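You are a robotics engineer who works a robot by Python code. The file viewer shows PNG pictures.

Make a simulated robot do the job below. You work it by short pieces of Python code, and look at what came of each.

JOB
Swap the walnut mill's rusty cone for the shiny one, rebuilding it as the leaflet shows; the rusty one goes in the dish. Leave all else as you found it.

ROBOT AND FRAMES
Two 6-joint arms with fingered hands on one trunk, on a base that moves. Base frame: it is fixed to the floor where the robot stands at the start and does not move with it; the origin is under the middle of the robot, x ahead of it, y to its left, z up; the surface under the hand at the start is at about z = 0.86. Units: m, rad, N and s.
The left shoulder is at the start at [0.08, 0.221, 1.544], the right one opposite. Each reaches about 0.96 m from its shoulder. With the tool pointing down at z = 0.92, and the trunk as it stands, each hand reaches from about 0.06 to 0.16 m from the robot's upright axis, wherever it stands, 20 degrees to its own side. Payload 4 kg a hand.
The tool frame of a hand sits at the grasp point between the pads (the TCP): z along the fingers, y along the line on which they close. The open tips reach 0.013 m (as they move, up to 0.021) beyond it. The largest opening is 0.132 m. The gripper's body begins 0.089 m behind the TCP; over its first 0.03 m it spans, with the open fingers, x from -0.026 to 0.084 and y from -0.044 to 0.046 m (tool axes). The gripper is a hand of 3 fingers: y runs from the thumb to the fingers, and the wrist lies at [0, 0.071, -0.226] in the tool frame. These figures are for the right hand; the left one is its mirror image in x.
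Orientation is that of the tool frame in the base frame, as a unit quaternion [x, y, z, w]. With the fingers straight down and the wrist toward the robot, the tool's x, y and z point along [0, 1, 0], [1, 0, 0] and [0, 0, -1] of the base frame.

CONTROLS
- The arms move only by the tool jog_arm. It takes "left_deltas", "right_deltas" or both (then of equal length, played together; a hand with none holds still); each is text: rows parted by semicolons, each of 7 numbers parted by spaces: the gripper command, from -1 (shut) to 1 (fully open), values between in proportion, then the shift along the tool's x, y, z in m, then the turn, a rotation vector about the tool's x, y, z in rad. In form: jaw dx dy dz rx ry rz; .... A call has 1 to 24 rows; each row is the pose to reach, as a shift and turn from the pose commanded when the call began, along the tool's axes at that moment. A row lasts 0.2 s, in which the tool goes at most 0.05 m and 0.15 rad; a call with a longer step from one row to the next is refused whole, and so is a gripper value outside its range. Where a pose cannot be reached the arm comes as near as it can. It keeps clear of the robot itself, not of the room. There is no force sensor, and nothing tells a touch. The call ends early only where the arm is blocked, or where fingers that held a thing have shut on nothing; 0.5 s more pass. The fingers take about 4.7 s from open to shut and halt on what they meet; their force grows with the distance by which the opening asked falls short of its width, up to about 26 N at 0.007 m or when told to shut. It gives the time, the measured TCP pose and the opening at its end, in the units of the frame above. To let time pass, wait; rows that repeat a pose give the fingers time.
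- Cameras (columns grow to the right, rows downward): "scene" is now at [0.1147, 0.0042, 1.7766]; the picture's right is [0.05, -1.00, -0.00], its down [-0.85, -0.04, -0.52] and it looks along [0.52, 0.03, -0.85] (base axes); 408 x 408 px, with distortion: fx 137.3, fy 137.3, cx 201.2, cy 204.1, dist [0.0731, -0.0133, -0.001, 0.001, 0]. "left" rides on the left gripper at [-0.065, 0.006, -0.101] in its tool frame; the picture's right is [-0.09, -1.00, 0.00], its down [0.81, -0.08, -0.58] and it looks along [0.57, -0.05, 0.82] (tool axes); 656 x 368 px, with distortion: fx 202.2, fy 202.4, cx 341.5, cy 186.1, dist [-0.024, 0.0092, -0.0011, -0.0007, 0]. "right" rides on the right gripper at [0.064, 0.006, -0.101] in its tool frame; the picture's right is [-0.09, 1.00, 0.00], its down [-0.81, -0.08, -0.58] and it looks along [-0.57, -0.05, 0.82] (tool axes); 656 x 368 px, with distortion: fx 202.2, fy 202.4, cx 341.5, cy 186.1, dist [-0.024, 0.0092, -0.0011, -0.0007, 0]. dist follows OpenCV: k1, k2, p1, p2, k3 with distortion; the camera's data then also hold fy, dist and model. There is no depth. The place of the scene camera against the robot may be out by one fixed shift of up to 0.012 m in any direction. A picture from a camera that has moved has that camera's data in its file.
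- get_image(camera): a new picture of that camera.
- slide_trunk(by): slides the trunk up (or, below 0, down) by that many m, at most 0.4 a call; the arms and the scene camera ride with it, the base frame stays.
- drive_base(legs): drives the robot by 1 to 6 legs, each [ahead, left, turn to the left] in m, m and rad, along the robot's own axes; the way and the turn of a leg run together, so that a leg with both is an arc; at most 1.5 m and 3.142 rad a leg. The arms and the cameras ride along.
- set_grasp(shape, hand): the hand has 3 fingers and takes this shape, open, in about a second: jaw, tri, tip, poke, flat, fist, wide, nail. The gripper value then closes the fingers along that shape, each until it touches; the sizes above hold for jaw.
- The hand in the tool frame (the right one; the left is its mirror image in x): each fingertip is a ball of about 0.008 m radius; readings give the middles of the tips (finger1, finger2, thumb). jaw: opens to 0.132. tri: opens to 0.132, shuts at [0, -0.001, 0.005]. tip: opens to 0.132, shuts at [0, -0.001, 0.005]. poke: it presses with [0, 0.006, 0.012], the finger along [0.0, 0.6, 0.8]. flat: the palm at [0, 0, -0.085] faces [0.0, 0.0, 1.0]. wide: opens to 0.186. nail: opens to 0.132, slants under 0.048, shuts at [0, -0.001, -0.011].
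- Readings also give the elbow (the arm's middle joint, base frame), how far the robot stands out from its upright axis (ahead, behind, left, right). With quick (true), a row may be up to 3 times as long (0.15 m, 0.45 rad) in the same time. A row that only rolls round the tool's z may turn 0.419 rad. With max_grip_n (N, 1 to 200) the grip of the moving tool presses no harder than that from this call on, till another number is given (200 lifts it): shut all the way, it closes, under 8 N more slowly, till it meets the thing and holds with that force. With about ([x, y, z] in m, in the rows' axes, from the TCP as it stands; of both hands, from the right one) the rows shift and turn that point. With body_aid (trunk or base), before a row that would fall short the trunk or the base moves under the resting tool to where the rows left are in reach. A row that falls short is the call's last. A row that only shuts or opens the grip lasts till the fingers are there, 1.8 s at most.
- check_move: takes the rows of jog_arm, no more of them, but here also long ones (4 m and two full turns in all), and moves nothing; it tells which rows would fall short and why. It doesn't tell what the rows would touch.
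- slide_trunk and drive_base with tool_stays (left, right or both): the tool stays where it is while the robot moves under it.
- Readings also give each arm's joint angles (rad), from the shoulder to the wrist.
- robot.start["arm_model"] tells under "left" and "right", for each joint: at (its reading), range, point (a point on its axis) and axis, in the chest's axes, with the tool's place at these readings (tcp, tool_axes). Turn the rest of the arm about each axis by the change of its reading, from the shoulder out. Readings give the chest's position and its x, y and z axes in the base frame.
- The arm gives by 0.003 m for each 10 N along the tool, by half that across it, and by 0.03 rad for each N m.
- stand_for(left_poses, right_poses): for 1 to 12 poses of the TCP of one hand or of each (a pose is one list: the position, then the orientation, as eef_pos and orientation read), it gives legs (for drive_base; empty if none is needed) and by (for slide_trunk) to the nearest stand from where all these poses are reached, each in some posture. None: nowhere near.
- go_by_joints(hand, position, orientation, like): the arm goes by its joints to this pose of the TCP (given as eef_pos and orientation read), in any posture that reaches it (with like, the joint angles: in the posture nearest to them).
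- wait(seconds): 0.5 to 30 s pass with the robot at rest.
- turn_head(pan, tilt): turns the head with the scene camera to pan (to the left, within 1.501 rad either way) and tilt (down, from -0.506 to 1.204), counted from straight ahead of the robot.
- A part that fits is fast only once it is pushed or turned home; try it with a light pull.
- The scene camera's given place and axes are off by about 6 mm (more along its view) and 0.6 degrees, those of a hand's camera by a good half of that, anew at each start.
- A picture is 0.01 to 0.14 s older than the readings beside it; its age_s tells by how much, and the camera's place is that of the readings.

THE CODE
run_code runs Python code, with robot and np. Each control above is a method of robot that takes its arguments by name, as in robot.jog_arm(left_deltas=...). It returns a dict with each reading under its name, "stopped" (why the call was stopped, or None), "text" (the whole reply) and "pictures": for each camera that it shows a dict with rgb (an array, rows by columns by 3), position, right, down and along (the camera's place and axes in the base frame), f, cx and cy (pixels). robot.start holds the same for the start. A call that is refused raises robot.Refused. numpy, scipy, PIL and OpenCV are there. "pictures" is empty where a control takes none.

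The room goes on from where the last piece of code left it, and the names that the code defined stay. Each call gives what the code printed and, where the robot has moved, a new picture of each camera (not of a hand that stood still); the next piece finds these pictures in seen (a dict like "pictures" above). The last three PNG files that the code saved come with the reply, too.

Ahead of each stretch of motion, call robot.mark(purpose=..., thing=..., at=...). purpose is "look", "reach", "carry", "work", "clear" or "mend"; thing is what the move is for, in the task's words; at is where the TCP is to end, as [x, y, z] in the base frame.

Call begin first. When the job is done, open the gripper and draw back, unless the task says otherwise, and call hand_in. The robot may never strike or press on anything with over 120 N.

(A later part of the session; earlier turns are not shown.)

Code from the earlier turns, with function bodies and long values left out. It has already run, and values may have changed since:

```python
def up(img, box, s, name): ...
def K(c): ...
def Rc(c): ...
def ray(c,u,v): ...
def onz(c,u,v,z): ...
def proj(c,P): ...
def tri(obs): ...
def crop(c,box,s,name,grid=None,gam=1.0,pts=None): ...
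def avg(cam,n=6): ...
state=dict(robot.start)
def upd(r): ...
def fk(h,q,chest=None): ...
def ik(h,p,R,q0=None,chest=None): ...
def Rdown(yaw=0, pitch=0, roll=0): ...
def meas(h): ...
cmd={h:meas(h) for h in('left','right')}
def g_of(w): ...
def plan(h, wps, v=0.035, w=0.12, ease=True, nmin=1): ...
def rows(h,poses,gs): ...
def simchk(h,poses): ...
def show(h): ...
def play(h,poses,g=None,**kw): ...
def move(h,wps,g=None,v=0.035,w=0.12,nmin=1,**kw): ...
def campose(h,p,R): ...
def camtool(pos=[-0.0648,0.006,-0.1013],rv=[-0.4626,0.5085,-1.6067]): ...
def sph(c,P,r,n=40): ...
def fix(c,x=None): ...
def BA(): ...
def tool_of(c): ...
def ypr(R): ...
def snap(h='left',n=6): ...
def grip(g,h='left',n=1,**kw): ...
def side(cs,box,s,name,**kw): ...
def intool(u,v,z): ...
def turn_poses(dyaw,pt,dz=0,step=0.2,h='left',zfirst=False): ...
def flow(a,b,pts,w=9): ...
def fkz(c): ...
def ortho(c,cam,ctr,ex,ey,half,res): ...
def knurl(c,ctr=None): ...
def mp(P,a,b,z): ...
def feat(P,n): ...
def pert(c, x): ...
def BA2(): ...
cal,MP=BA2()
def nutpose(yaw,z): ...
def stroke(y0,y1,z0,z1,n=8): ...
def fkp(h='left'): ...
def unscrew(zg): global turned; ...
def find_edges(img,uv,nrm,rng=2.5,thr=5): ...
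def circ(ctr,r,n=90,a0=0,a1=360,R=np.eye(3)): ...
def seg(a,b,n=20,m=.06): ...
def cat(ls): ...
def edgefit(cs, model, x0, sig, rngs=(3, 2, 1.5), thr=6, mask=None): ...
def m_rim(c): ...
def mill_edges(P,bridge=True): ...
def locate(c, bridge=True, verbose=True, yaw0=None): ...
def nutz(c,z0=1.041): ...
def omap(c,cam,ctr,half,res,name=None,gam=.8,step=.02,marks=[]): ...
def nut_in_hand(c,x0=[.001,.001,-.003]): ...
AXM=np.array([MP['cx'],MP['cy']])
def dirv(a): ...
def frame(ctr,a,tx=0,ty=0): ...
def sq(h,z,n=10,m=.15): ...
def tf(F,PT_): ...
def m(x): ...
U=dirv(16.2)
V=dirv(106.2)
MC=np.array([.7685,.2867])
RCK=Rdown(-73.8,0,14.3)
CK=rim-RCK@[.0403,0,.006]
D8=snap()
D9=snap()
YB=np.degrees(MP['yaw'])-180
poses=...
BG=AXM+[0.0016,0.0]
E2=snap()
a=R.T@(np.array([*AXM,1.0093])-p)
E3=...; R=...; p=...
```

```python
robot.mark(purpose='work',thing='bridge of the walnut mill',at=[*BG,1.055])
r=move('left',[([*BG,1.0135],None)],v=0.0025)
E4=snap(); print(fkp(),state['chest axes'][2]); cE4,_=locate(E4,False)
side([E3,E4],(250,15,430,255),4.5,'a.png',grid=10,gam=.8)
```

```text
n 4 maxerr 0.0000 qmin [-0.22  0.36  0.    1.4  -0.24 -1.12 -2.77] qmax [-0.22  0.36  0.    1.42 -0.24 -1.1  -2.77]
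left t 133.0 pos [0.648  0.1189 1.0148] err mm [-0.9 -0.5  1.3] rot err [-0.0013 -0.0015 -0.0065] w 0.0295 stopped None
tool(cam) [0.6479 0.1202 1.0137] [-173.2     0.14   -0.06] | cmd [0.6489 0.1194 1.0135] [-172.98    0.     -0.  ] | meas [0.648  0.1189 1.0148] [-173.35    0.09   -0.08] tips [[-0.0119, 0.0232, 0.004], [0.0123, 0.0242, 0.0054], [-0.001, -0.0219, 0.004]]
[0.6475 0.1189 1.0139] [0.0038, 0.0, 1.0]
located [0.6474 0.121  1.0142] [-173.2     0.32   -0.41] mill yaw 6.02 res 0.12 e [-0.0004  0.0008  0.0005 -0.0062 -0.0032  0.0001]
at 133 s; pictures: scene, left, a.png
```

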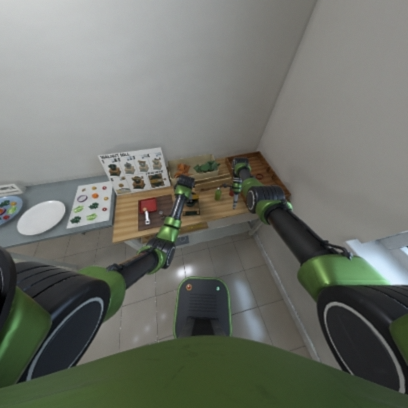

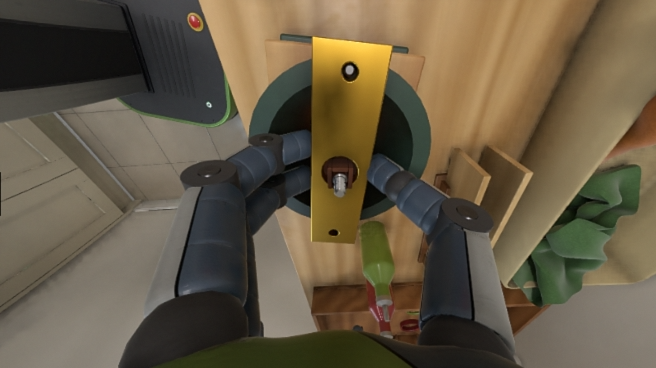

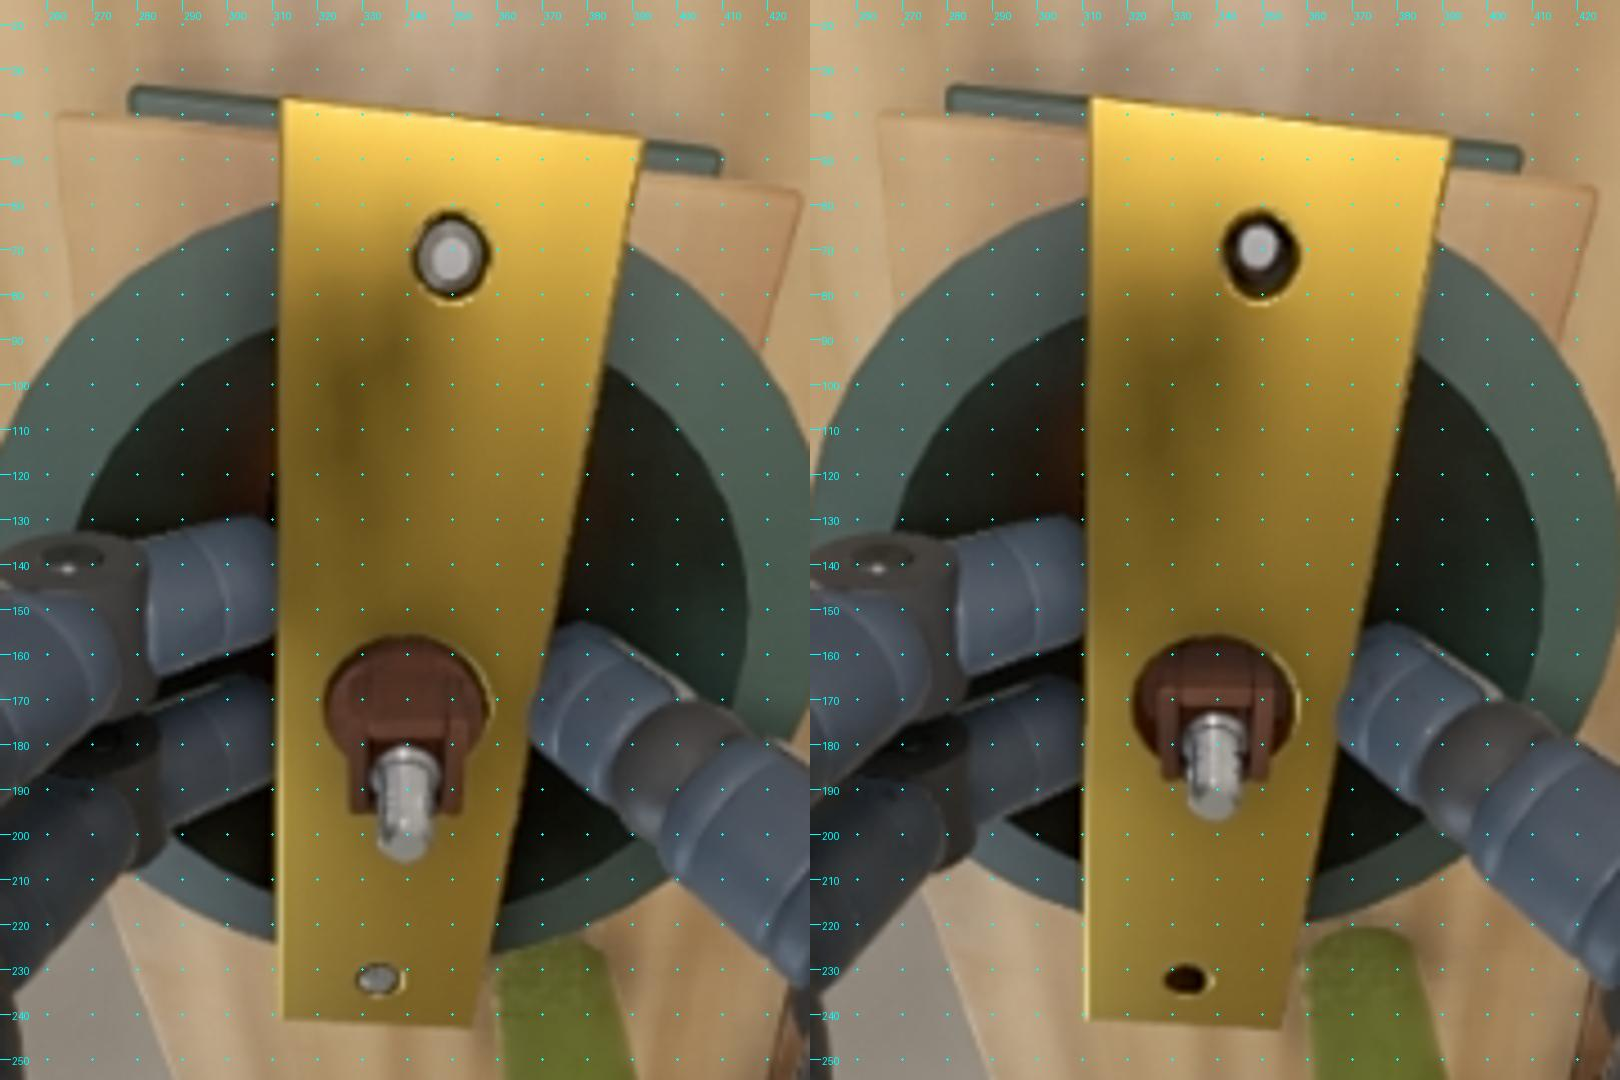

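```python
RBR=Rdown(-163.8,0,-13.5); rim2=np.array([*(0.735*U+0.1826*V),.899]); BRK=rim2-RBR@[-.048,0,.0067]; print(BRK,BRK+RBR@[.0657,0,.0067])
robot.mark(purpose='carry',thing='bridge of the walnut mill',at=list(BRK))
p1=[(np.array([*BG,z]),cmd['left'][1]) for z in(1.018,1.026,1.036,1.048)]
sv=cmd['left'];cmd['left']=p1[-1]
p2=plan('left',[([BG[0],BG[1]+.012,1.06],Rdown(YB)),([BRK[0]-.003,BRK[1]-.03,1.04],Rdown(-165,0,-12)),(BRK+[0,0,.08],RBR),(BRK+[0,0,.008],RBR)],v=0.03);cmd['left']=sv
if simchk('left',p1+p2):
    r=play('left',p1+p2)
    E5=snap(); side([E4,E5],(250,15,430,255),4.5,'a.png',grid=10,gam=.8)
    pts=proj(fix(E5),[rim2+np.r_[U,0]*t for t in np.linspace(-.04,.05,10)]+[np.r_[MC-U*t,.8725] for t in np.linspace(0,.2,11)])
    crop(E5,(100,0,600,340),3,'b.png',gam=.8,pts=pts)
```

```text
[0.6683 0.3341 0.8943] [0.6857 0.2742 0.8725]
n 17 maxerr 0.0000 qmin [-0.22  0.36  0.    0.86 -0.47 -1.25 -2.97] qmax [ 0.08  0.49  0.    1.53 -0.21 -0.74 -2.78]
left t 137.1 pos [0.6681 0.3336 0.903 ] err mm [-0.2 -0.5  0.7] rot err [-0.0008  0.0004  0.0031] w 0.0296 stopped None
tool(cam) [0.6679 0.3339 0.9024] [-163.72   -3.62   12.85] | cmd [0.6683 0.3341 0.9023] [-163.8    -3.73   12.84] | meas [0.6681 0.3336 0.903 ] [-163.62   -3.79   12.79] tips [[-0.0119, 0.0232, 0.004], [0.0123, 0.0242, 0.0054], [-0.001, -0.0219, 0.004]]
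at 137 s; pictures: scene, left, a.png, b.png
```

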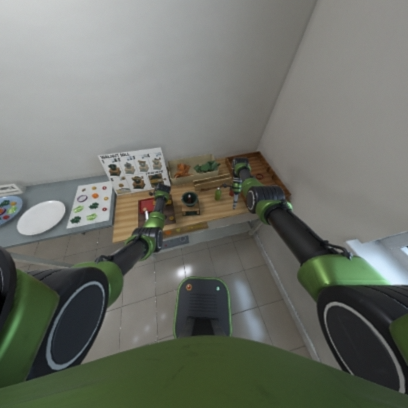

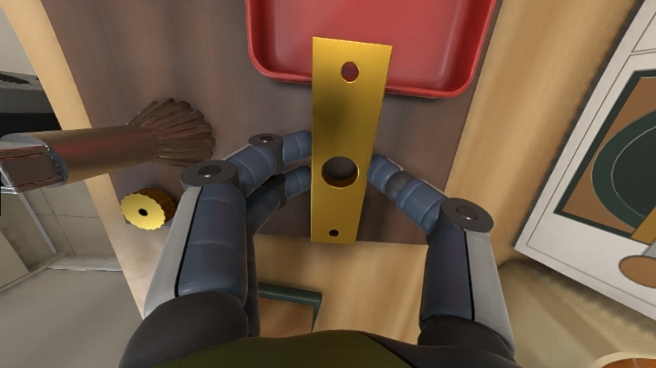

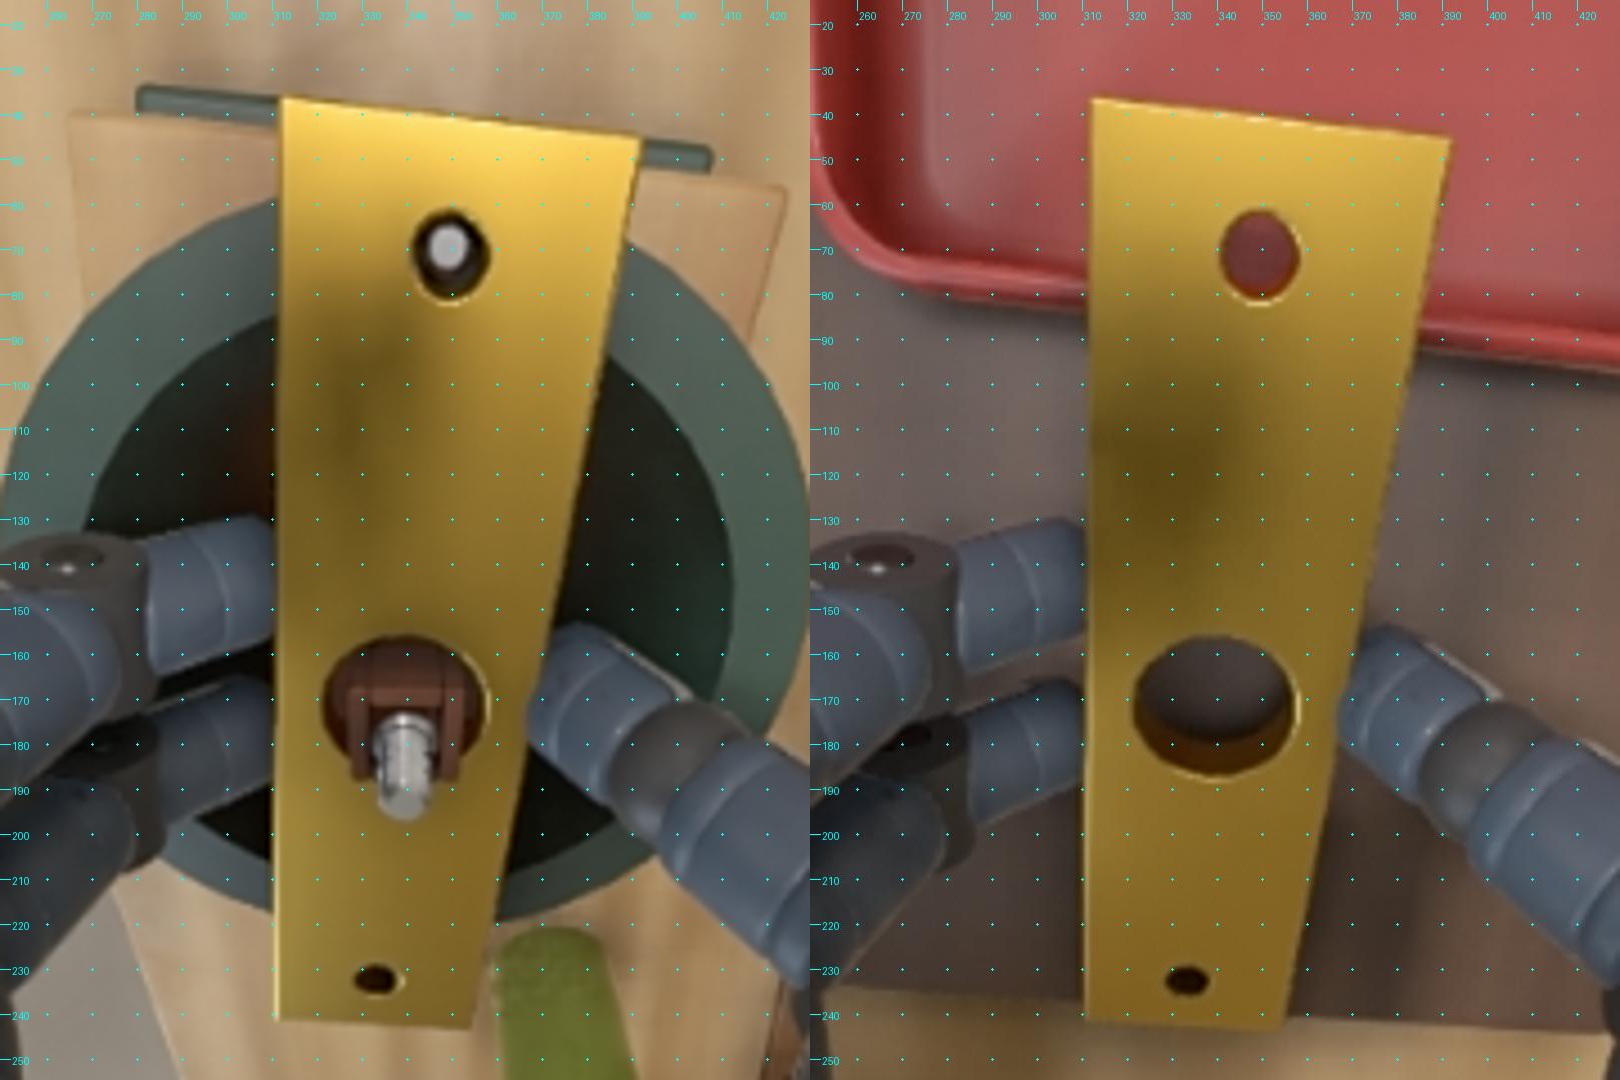

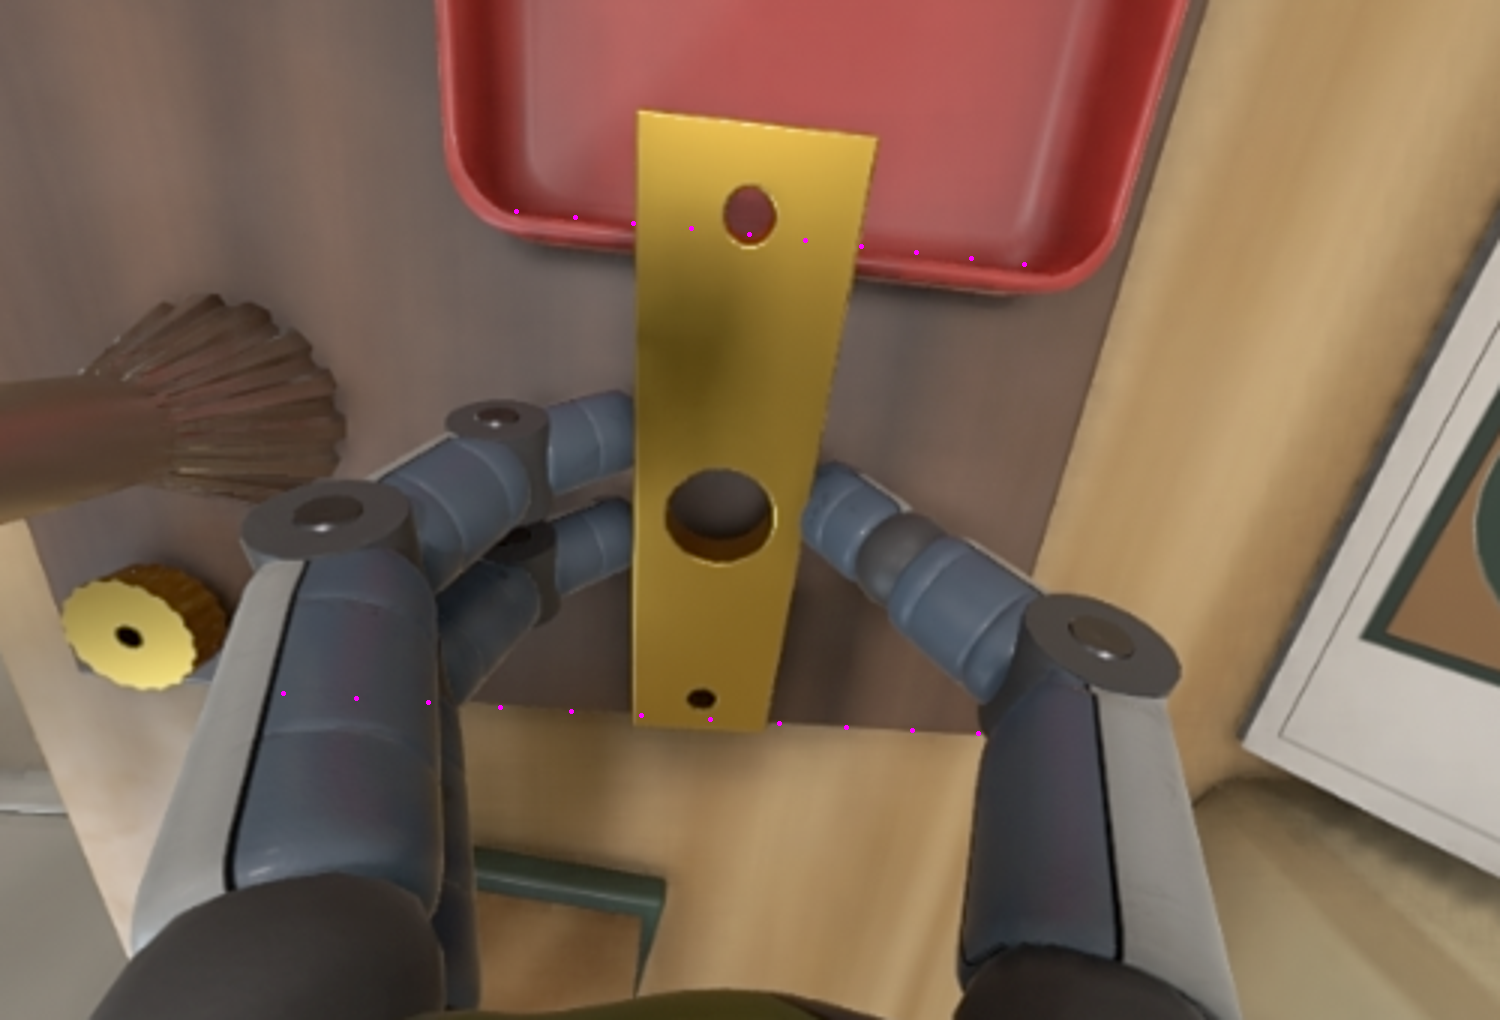

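```python
RBR=Rdown(-163.8,0,-14.3); BRK=BRK+np.r_[-.0015*V,.0007]
r=move('left',[(BRK+[0,0,-.001],RBR)],v=0.003)
E6=snap(); print(fkp(),state['chest axes'][2])
robot.mark(purpose='clear',thing='bridge of the walnut mill',at=list(BRK+[0,0,.06]))
r=grip(g_of(.046))
E7=snap(); print(fkp()); side([E5,E6,E7],(270,15,420,255),3.6,'a.png',grid=10,gam=.8)
```

```text
n 4 maxerr 0.0000 qmin [ 0.07  0.5   0.    0.8  -0.51 -0.73 -2.77] qmax [ 0.08  0.51  0.    0.85 -0.48 -0.71 -2.73]
left t 138.9 pos [0.6684 0.3322 0.8938] err mm [-0.3 -0.4 -0.2] rot err [-0.0053 -0.0053  0.0042] w 0.0296 stopped None
tool(cam) [0.6661 0.3335 0.8947] [-163.71   -3.73   13.37] | cmd [0.6687 0.3326 0.894 ] [-163.8    -3.95   13.59] | meas [0.6684 0.3322 0.8938] [-163.56   -3.71   13.28] tips [[-0.0119, 0.0232, 0.004], [0.0123, 0.0242, 0.0054], [-0.001, -0.0219, 0.004]]
[0.6678 0.3324 0.895 ] [0.004, 0.0004, 1.0]
left t 140.0 pos [0.668  0.332  0.8939] err mm [-0.7 -0.6 -0.1] rot err [-0.0037 -0.0061  0.0012] w 0.0448 stopped None
tool(cam) [0.6657 0.3334 0.8948] [-163.71   -3.72   13.39] | cmd [0.6687 0.3326 0.894 ] [-163.8    -3.95   13.59] | meas [0.668  0.332  0.8939] [-163.73   -3.62   13.38] tips [[-0.0115, 0.0306, 0.0065], [0.0119, 0.0315, 0.0054], [-0.0004, -0.0325, 0.003]]
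[0.6676 0.3324 0.8952]
at 140 s; pictures: scene, left, a.png
```

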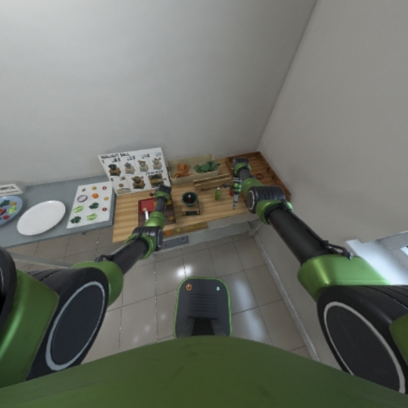

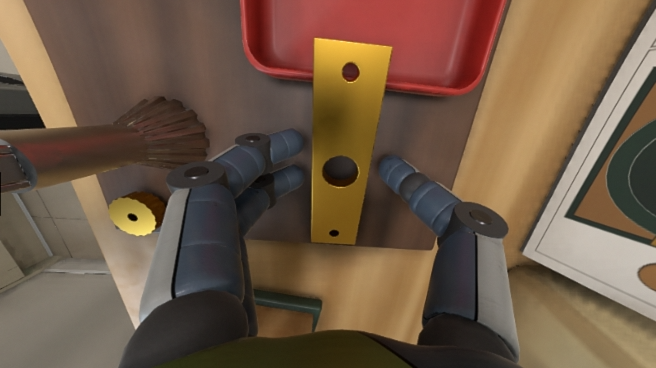

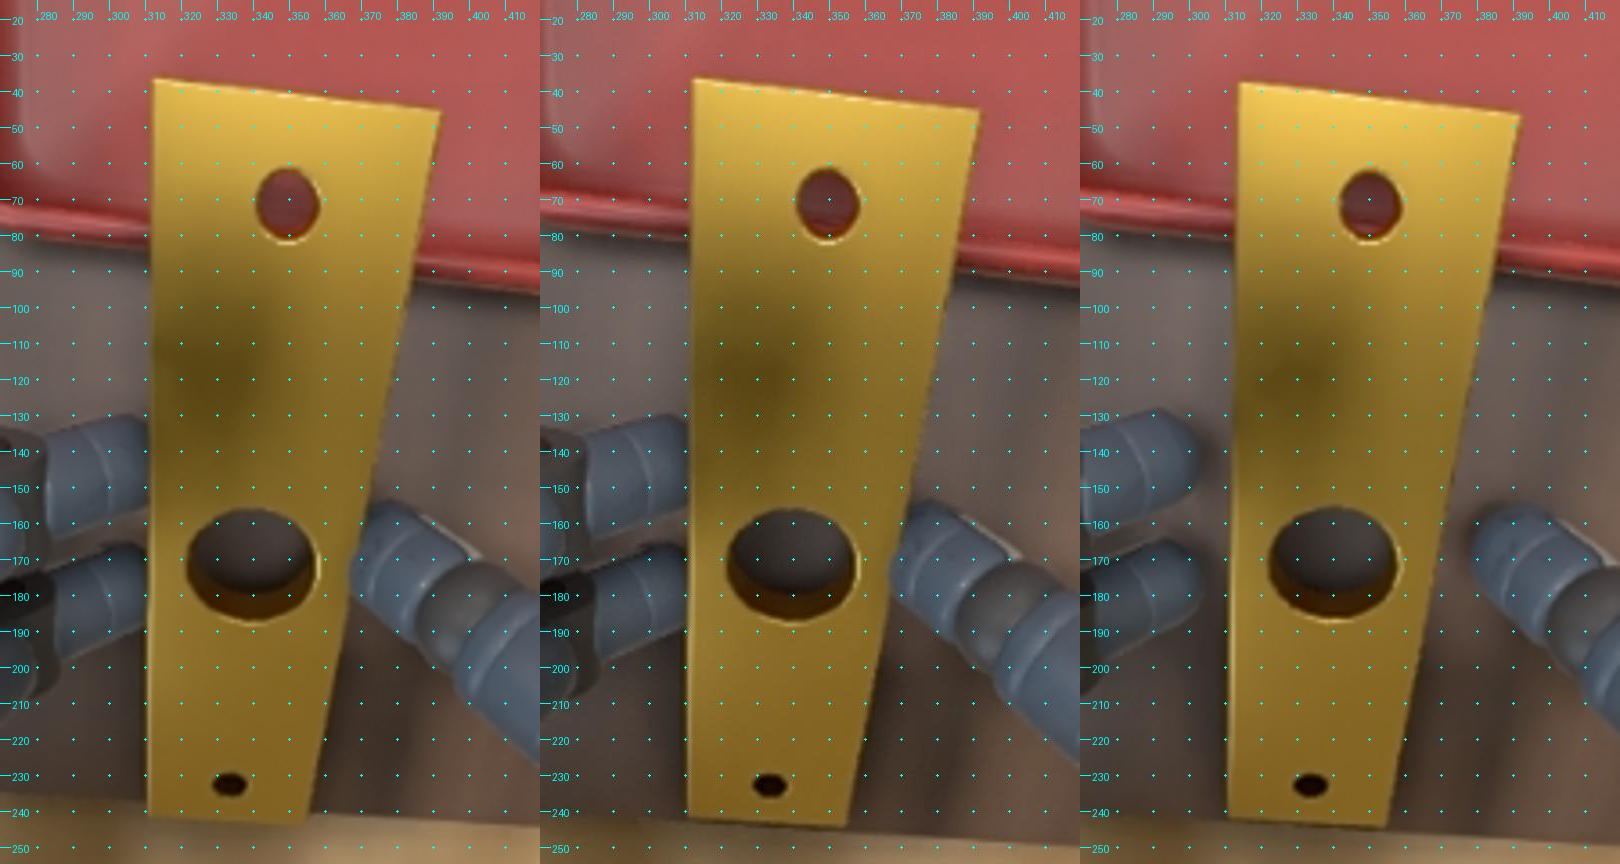

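```python
YC=-161; RC=Rdown(YC)
CG=AXM-(RC@[0,.0023,0])[:2]+[.0013,-.001]
robot.mark(purpose='reach',thing='rusty cone',at=[*CG,1.007])
p=cmd['left'][0]
poses=plan('left',[(p-RBR[:,2]*.05,RBR),([.668,.28,1.04],Rdown(-162,0,-6)),([.652,.16,1.072],RC),([*CG,1.06],RC),([*CG,1.035],RC)],v=.033,w=.125)
if simchk('left',poses):
    r=play('left',poses,[g_of(.046)]*3+[g_of(.034)]*(len(poses)-3))
    F1=snap(); cF1,_=locate(F1,False); p,R=F1['loc']; print('axis in tool',R.T@(np.array([*AXM,1.003])-p))
    crop(F1,(250,15,430,235),6,'a.png',grid=10,gam=.6)
```

```text
n 12 maxerr 0.0000 qmin [-0.24  0.39  0.    0.87 -0.49 -1.31 -2.88] qmax [ 0.07  0.5   0.    1.53 -0.28 -0.76 -2.55]
left t 143.5 pos [0.6501 0.116  1.036 ] err mm [-0.7 -3.2  1. ] rot err [-0.0012 -0.0016 -0.0006] w 0.0336 stopped None
tool(cam) [0.6496 0.1205 1.0364] [-161.19    0.21   -0.12] | cmd [0.6508 0.1192 1.035 ] [-161.    0.   -0.] | meas [0.6501 0.116  1.036 ] [-161.04    0.09   -0.07] tips [[-0.0121, 0.0244, 0.0047], [0.0109, 0.0253, 0.005], [0.0, -0.0261, 0.0036]]
located [0.6488 0.1198 1.0365] [-161.19    0.3    -0.3 ] mill yaw 6.36 res 0.12 e [-0.0008 -0.0007  0.0001 -0.0033 -0.0017  0.    ]
axis in tool [-0.0003  0.0017  0.0335]
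at 144 s; pictures: scene, left, a.png
```

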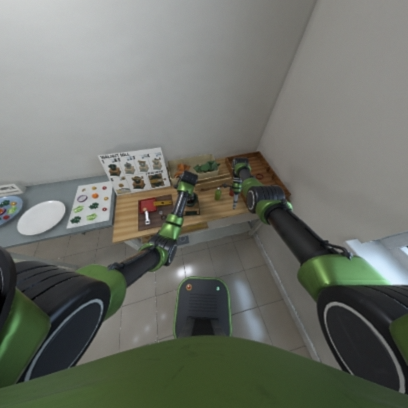

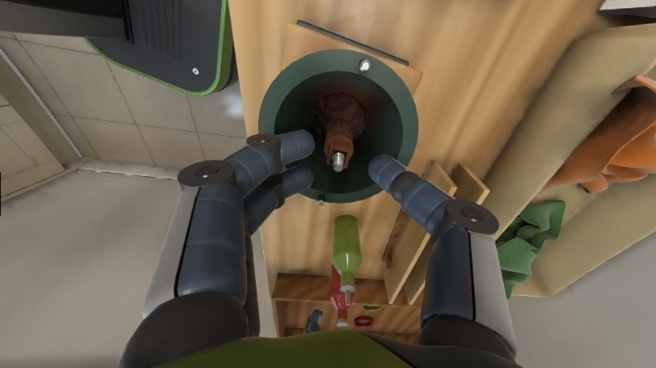

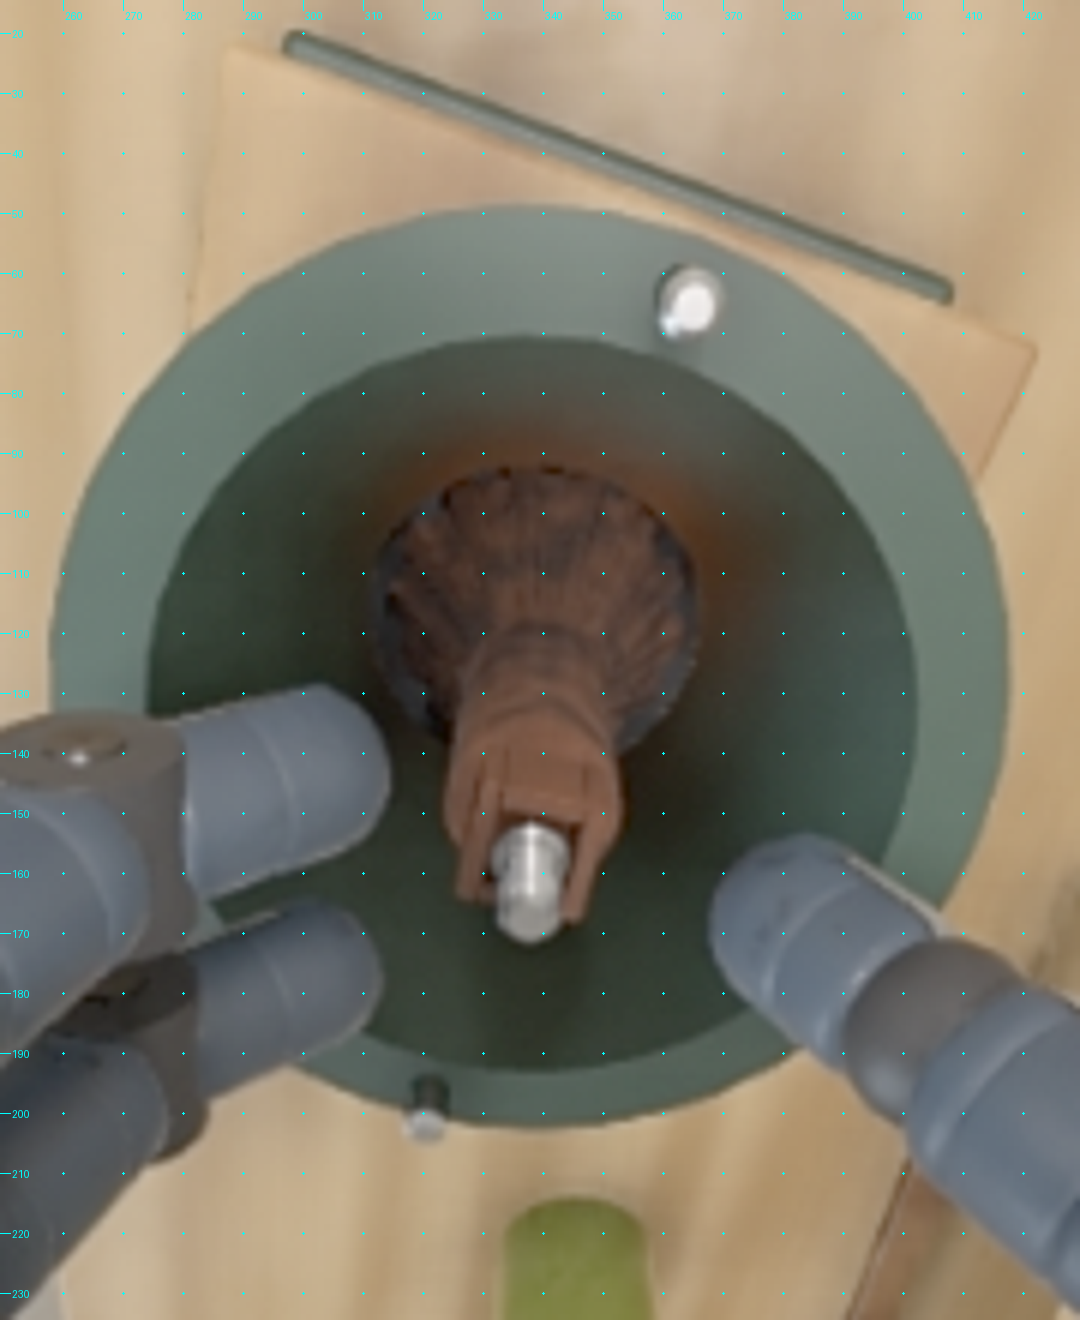

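```python
print('pins',onz(cF1,365.6,64.6,1.009),onz(cF1,320.2,202.3,1.009))
r=move('left',[([*CG,1.0055],RC)],v=0.01)
F2=snap(); cF2,_=locate(F2,False); p,R=F2['loc']; print('axis in tool',R.T@(np.array([*AXM,1.003])-p))
r=grip(-1,max_grip_n=14)
F3=snap(); cF3,_=locate(F3,False); p,R=F3['loc']; print('axis in tool',R.T@(np.array([*AXM,1.003])-p))
side([F2,F3],(270,50,410,235),5.6,'a.png',grid=10,gam=.6)
```

```text
pins [0.6412 0.1721 1.009 ] [0.6533 0.0672 1.009 ]
n 4 maxerr 0.0000 qmin [-0.24  0.38  0.    1.36 -0.39 -1.22 -2.54] qmax [-0.24  0.39  0.    1.42 -0.38 -1.16 -2.52]
left t 145.0 pos [0.6496 0.1184 1.0072] err mm [-1.2 -0.8  1.7] rot err [-0.0012 -0.0016 -0.0006] w 0.0336 stopped None
tool(cam) [0.6493 0.1205 1.0076] [-161.12    0.1    -0.06] | cmd [0.6508 0.1192 1.0055] [-161.    0.   -0.] | meas [0.6496 0.1184 1.0072] [-161.04    0.09   -0.07] tips [[-0.0121, 0.0244, 0.0047], [0.0109, 0.0253, 0.005], [0.0, -0.0261, 0.0036]]
located [0.649  0.1205 1.0075] [-161.12    0.29   -0.37] mill yaw 7.37 res 0.12 e [-0.0002  0.     -0.0001 -0.0054 -0.0035 -0.    ]
axis in tool [0.0005 0.002  0.0045]
left t 146.9 pos [0.6498 0.1182 1.0068] err mm [-1.  -1.   1.3] rot err [-0.0012 -0.0016 -0.0006] w 0.0099 stopped None
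tool(cam) [0.6495 0.1202 1.0072] [-161.09    0.08   -0.06] | cmd [0.6508 0.1192 1.0055] [-161.    0.   -0.] | meas [0.6498 0.1182 1.0068] [-161.04    0.09   -0.07] tips [[-0.0121, 0.0126, 0.0055], [0.0119, 0.0126, 0.0054], [0.0, -0.0138, 0.0039]]
located [0.6492 0.1203 1.0069] [-161.09    0.33   -0.44] mill yaw 6.99 res 0.13 e [-0.0003  0.0001 -0.0003 -0.0066 -0.0043 -0.    ]
axis in tool [0.0002 0.0021 0.0039]
at 147 s; pictures: scene, left, a.png
```

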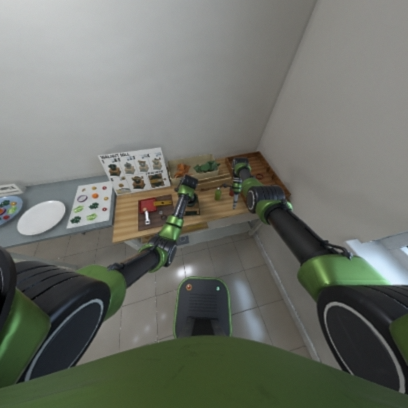

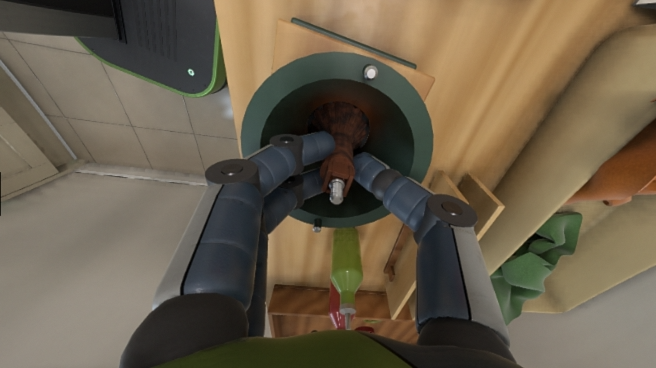

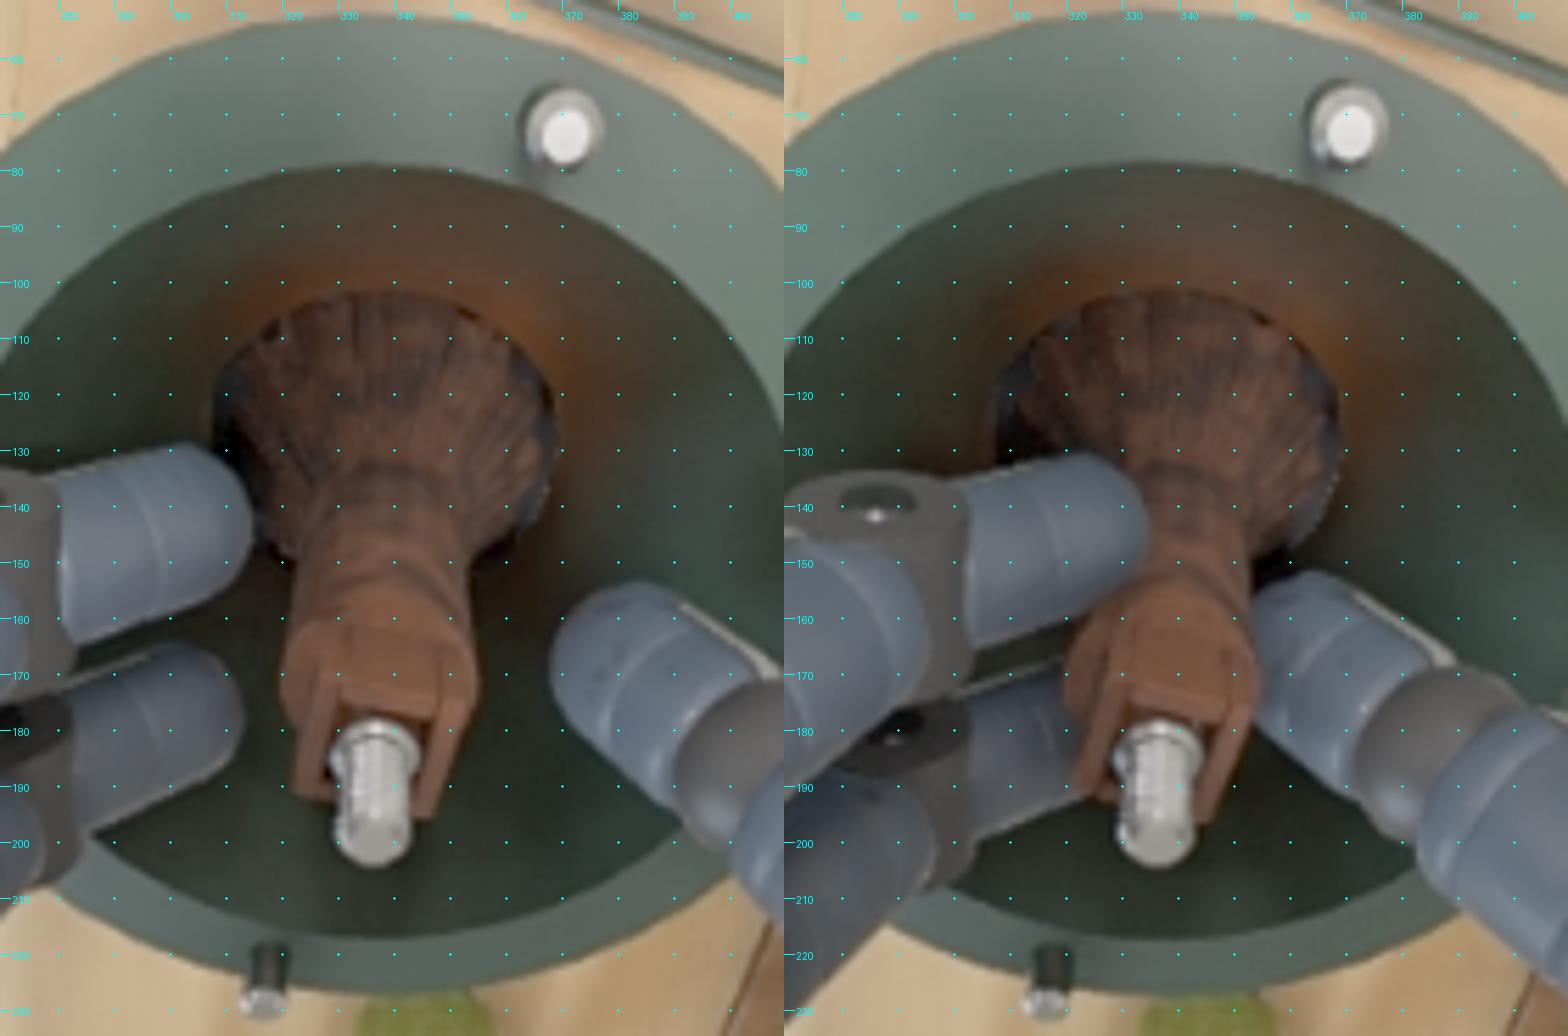

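```python
MP['yaw']=np.radians(6.6)
robot.mark(purpose='work',thing='rusty cone',at=[*CG,1.115])
r=move('left',[([*CG,1.022],RC)],v=0.005)
F4=snap(); cF4,_=locate(F4,False); p,R=F4['loc']; print('axis in tool',R.T@(np.array([*AXM,p[2]-.004])-p),state['chest axes'][2])
if p[2]>1.020 and state['chest axes'][2][0]<.0048:
    r=move('left',[([*CG,1.094],RC)],v=0.009)
    F5=snap(); cF5,_=locate(F5,False); p,R=F5['loc']; print('axis in tool',R.T@(np.array([*AXM,p[2]-.004])-p),state['chest axes'][2])
    side([F3,F4,F5],(285,50,395,225),4.8,'a.png',grid=10,gam=.6)
```

```text
n 5 maxerr 0.0000 qmin [-0.24  0.38  0.    1.36 -0.39 -1.2  -2.54] qmax [-0.24  0.39  0.    1.4  -0.38 -1.16 -2.52]
left t 148.4 pos [0.6493 0.1185 1.0225] err mm [-1.5 -0.7  0.5] rot err [-0.0012 -0.0016 -0.0006] w 0.0099 stopped None
tool(cam) [0.6489 0.1188 1.0232] [-161.2     0.08   -0.1 ] | cmd [0.6508 0.1192 1.022 ] [-161.    0.   -0.] | meas [0.6493 0.1185 1.0225] [-161.04    0.09   -0.07] tips [[-0.0122, 0.0121, 0.0063], [0.0119, 0.0126, 0.0054], [0.0006, -0.0124, 0.0042]]
located [0.6492 0.1207 1.0224] [-161.2     0.13   -0.47] mill yaw 6.64 res 0.13 e [ 0.0003  0.0019 -0.0008 -0.0065 -0.0008 -0.    ]
axis in tool [0.0005 0.0022 0.004 ] [0.004, -0.0004, 1.0]
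n 9 maxerr 0.0000 qmin [-0.24  0.39  0.    1.41 -0.38 -1.38 -2.61] qmax [-0.24  0.43  0.    1.55 -0.36 -1.21 -2.54]
left t 150.5 pos [0.6487 0.1198 1.0963] err mm [-2.1  0.6  2.3] rot err [-0.0012 -0.0016 -0.0006] w 0.0098 stopped None
tool(cam) [0.649  0.1194 1.0956] [-161.18    0.13   -0.02] | cmd [0.6508 0.1192 1.094 ] [-161.    0.   -0.] | meas [0.6487 0.1198 1.0963] [-161.04    0.09   -0.07] tips [[-0.0122, 0.0121, 0.0063], [0.0119, 0.0126, 0.0054], [0.0006, -0.0124, 0.0042]]
located [0.649  0.1213 1.0954] [-161.19    0.14   -0.45] mill yaw 6.90 res 0.12 e [-0.      0.002  -0.0002 -0.0076 -0.0002 -0.    ]
axis in tool [0.0012 0.0023 0.004 ] [0.0039, -0.0001, 1.0]
at 151 s; pictures: scene, left, a.png
```

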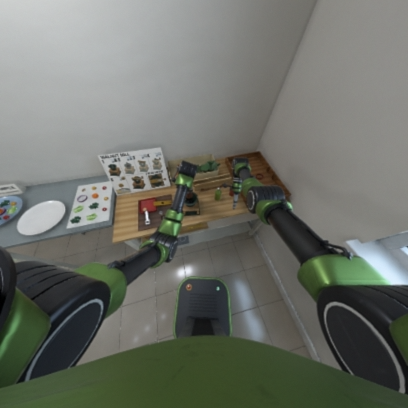

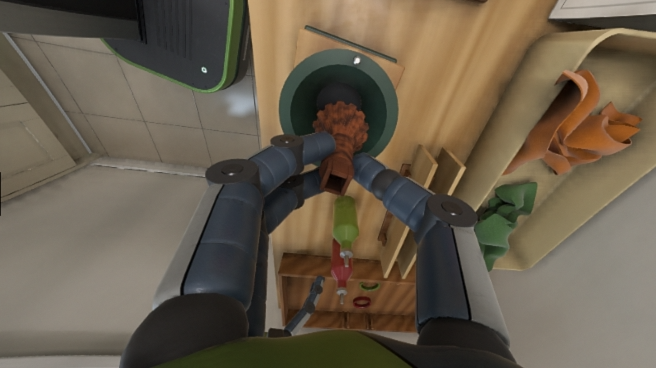

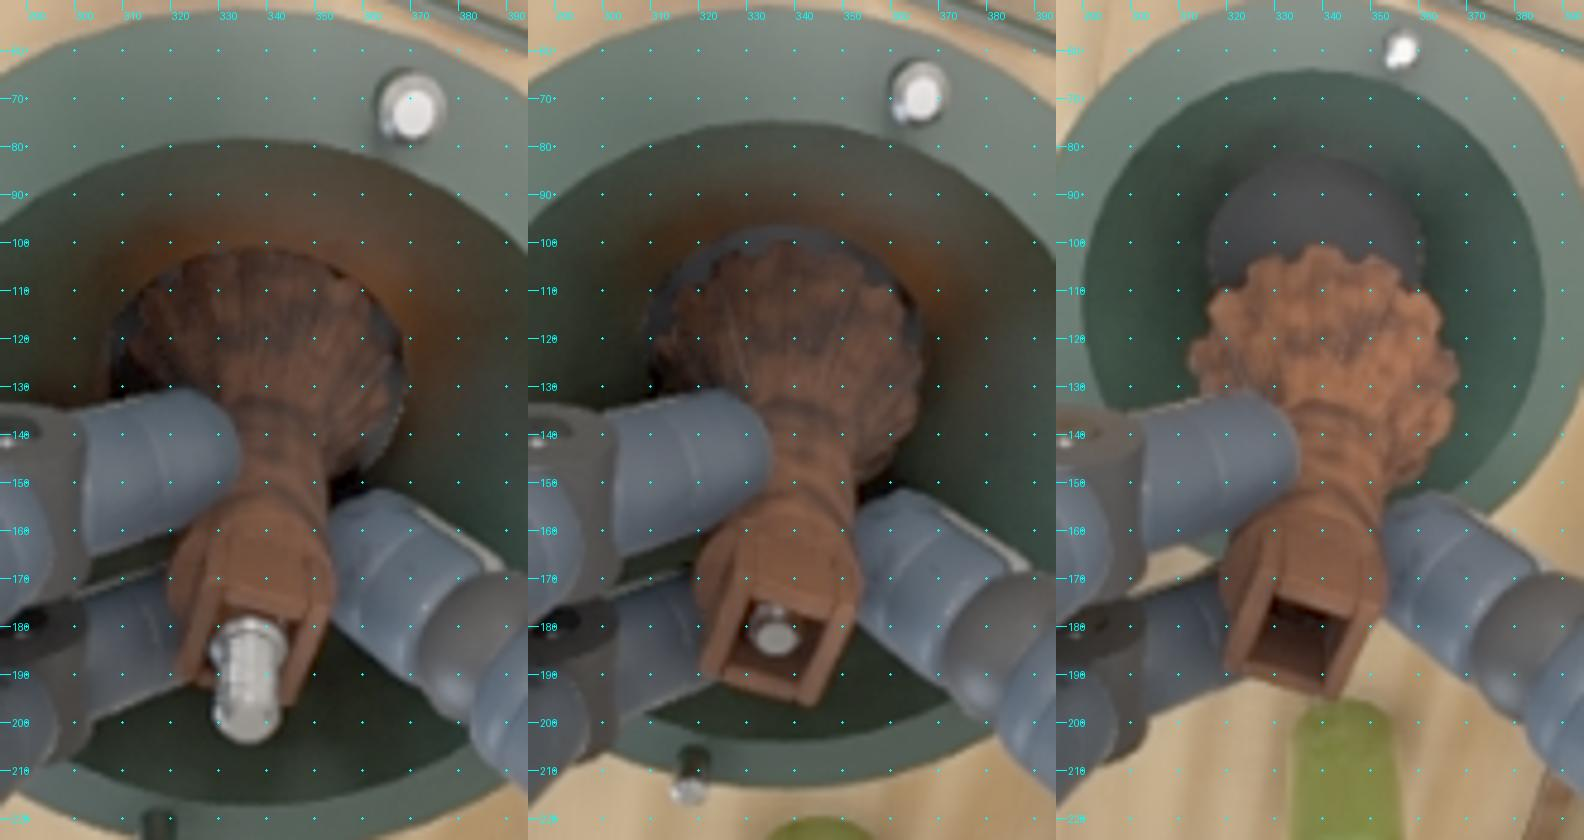

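```python
DP=0.752*U+0.25*V; RD=Rdown(-146)
robot.mark(purpose='carry',thing='rusty cone',at=[*DP,0.94])
p1=[(np.array([*CG,z]),RC) for z in(1.099,1.108)]
sv=cmd['left'];cmd['left']=p1[-1]
p2=plan('left',[([CG[0],CG[1]+.01,1.122],RC),([.651,.22,1.122],Rdown(-156)),([DP[0],DP[1]-.02,1.06],RD),([*DP,1.0],RD),([*DP,.95],RD)],v=0.03);cmd['left']=sv
if simchk('left',p1+p2):
    r=play('left',p1+p2)
    F6=snap(); crop(F6,(100,0,600,340),3,'b.png',gam=.8)
```

```text
n 18 maxerr 0.0000 qmin [-0.24  0.43  0.    1.04 -0.36 -1.44 -2.87] qmax [ 0.35  0.49  0.    1.64 -0.18 -0.85 -2.62]
left t 155.4 pos [0.6512 0.45   0.951 ] err mm [-1.2  0.1  1. ] rot err [-0.0027 -0.0008 -0.0036] w 0.0097 stopped None
tool(cam) [0.6509 0.4526 0.9523] [-146.27   -0.06   -0.27] | cmd [0.6524 0.4499 0.95  ] [-146.    0.   -0.] | meas [0.6512 0.45   0.951 ] [-146.21    0.05   -0.16] tips [[-0.0122, 0.0121, 0.0063], [0.0119, 0.0126, 0.0054], [0.0004, -0.0129, 0.0026]]
at 155 s; pictures: scene, left, b.png
```

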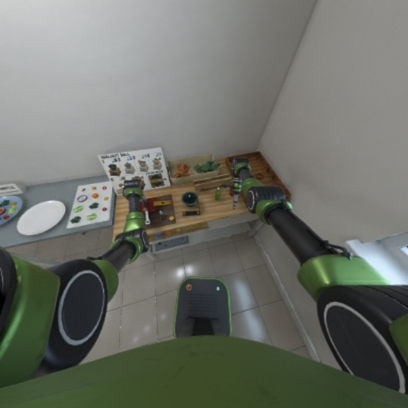

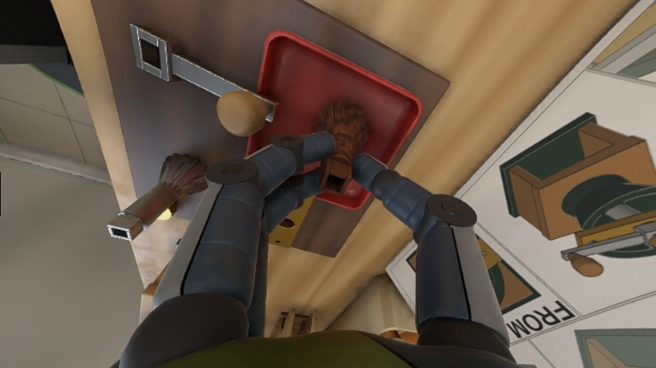

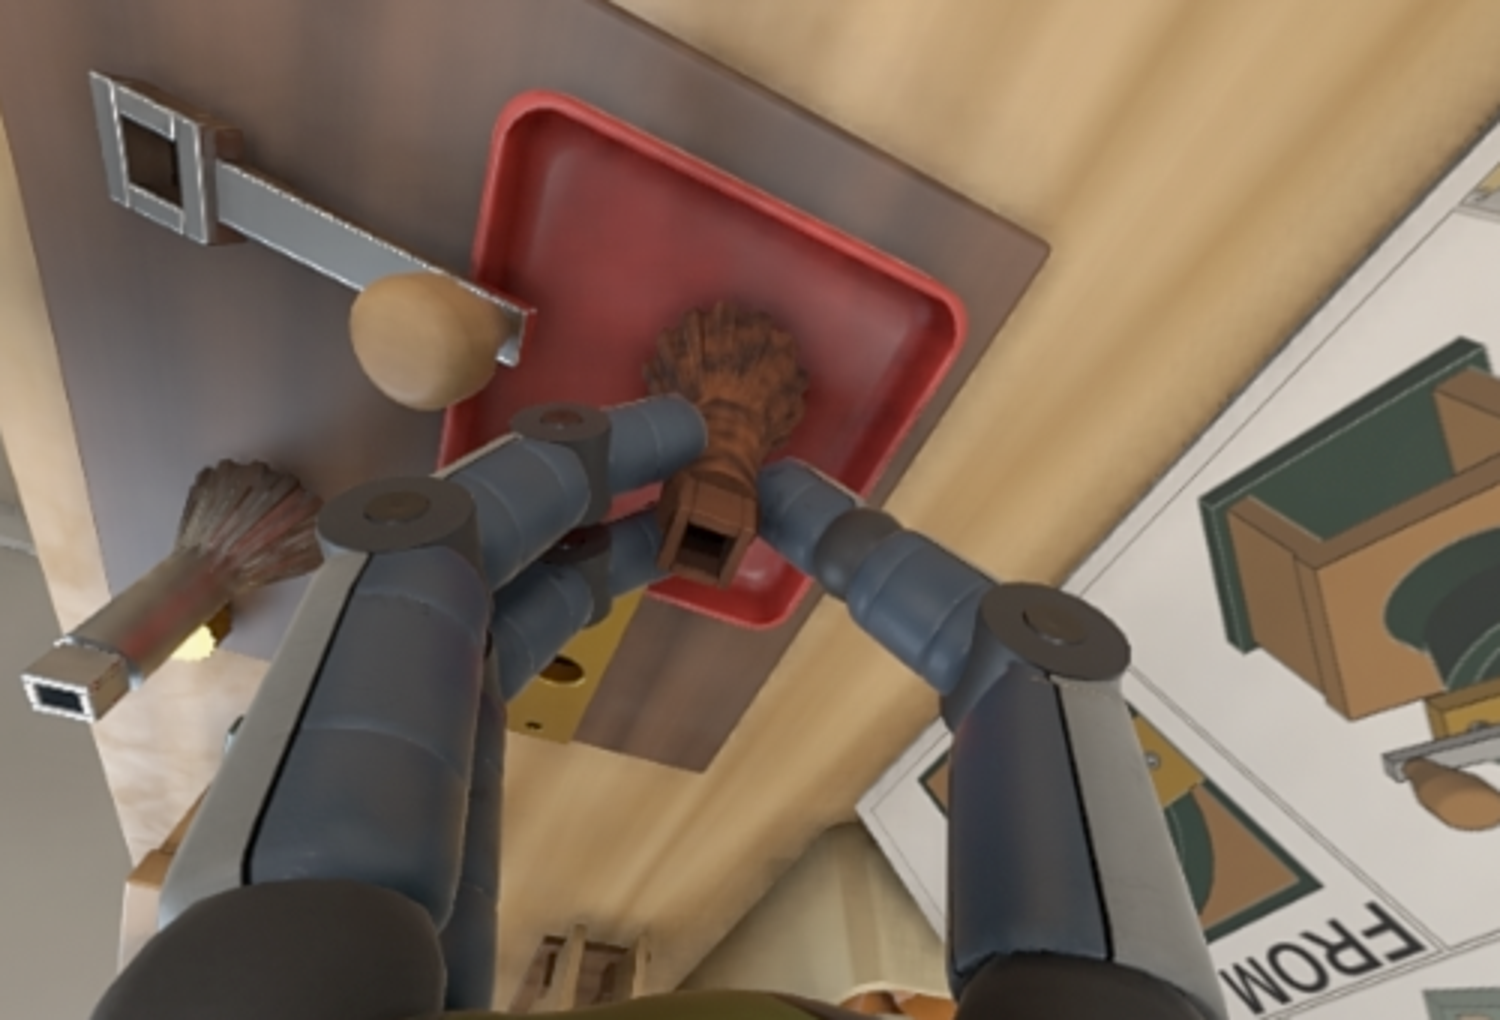

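```python
r=move('left',[([*DP,.9385],RD)],v=0.004)
F7=snap(); print(fkp(),state['chest axes'][2]); side([F5,F6,F7],(285,70,395,215),4.8,'a.png',grid=10,gam=.6)
```

```text
n 4 maxerr 0.0000 qmin [ 0.35  0.49  0.    0.99 -0.21 -0.84 -2.82] qmax [ 0.35  0.49  0.    1.03 -0.21 -0.81 -2.81]
left t 156.6 pos [0.6521 0.4491 0.9436] err mm [-0.3 -0.8  5.1] rot err [-0.0009 -0.0018 -0.0036] w 0.0096 stopped None
tool(cam) [0.6515 0.4508 0.9425] [-146.46   -0.06   -0.1 ] | cmd [0.6524 0.4499 0.9385] [-146.    0.   -0.] | meas [0.6521 0.4491 0.9436] [-146.21    0.1    -0.05] tips [[-0.0119, 0.0117, 0.0052], [0.0119, 0.0126, 0.0054], [0.0006, -0.0134, 0.004]]
[0.652  0.449  0.9421] [0.0035, 0.0005, 1.0]
at 157 s; pictures: scene, left, a.png
```

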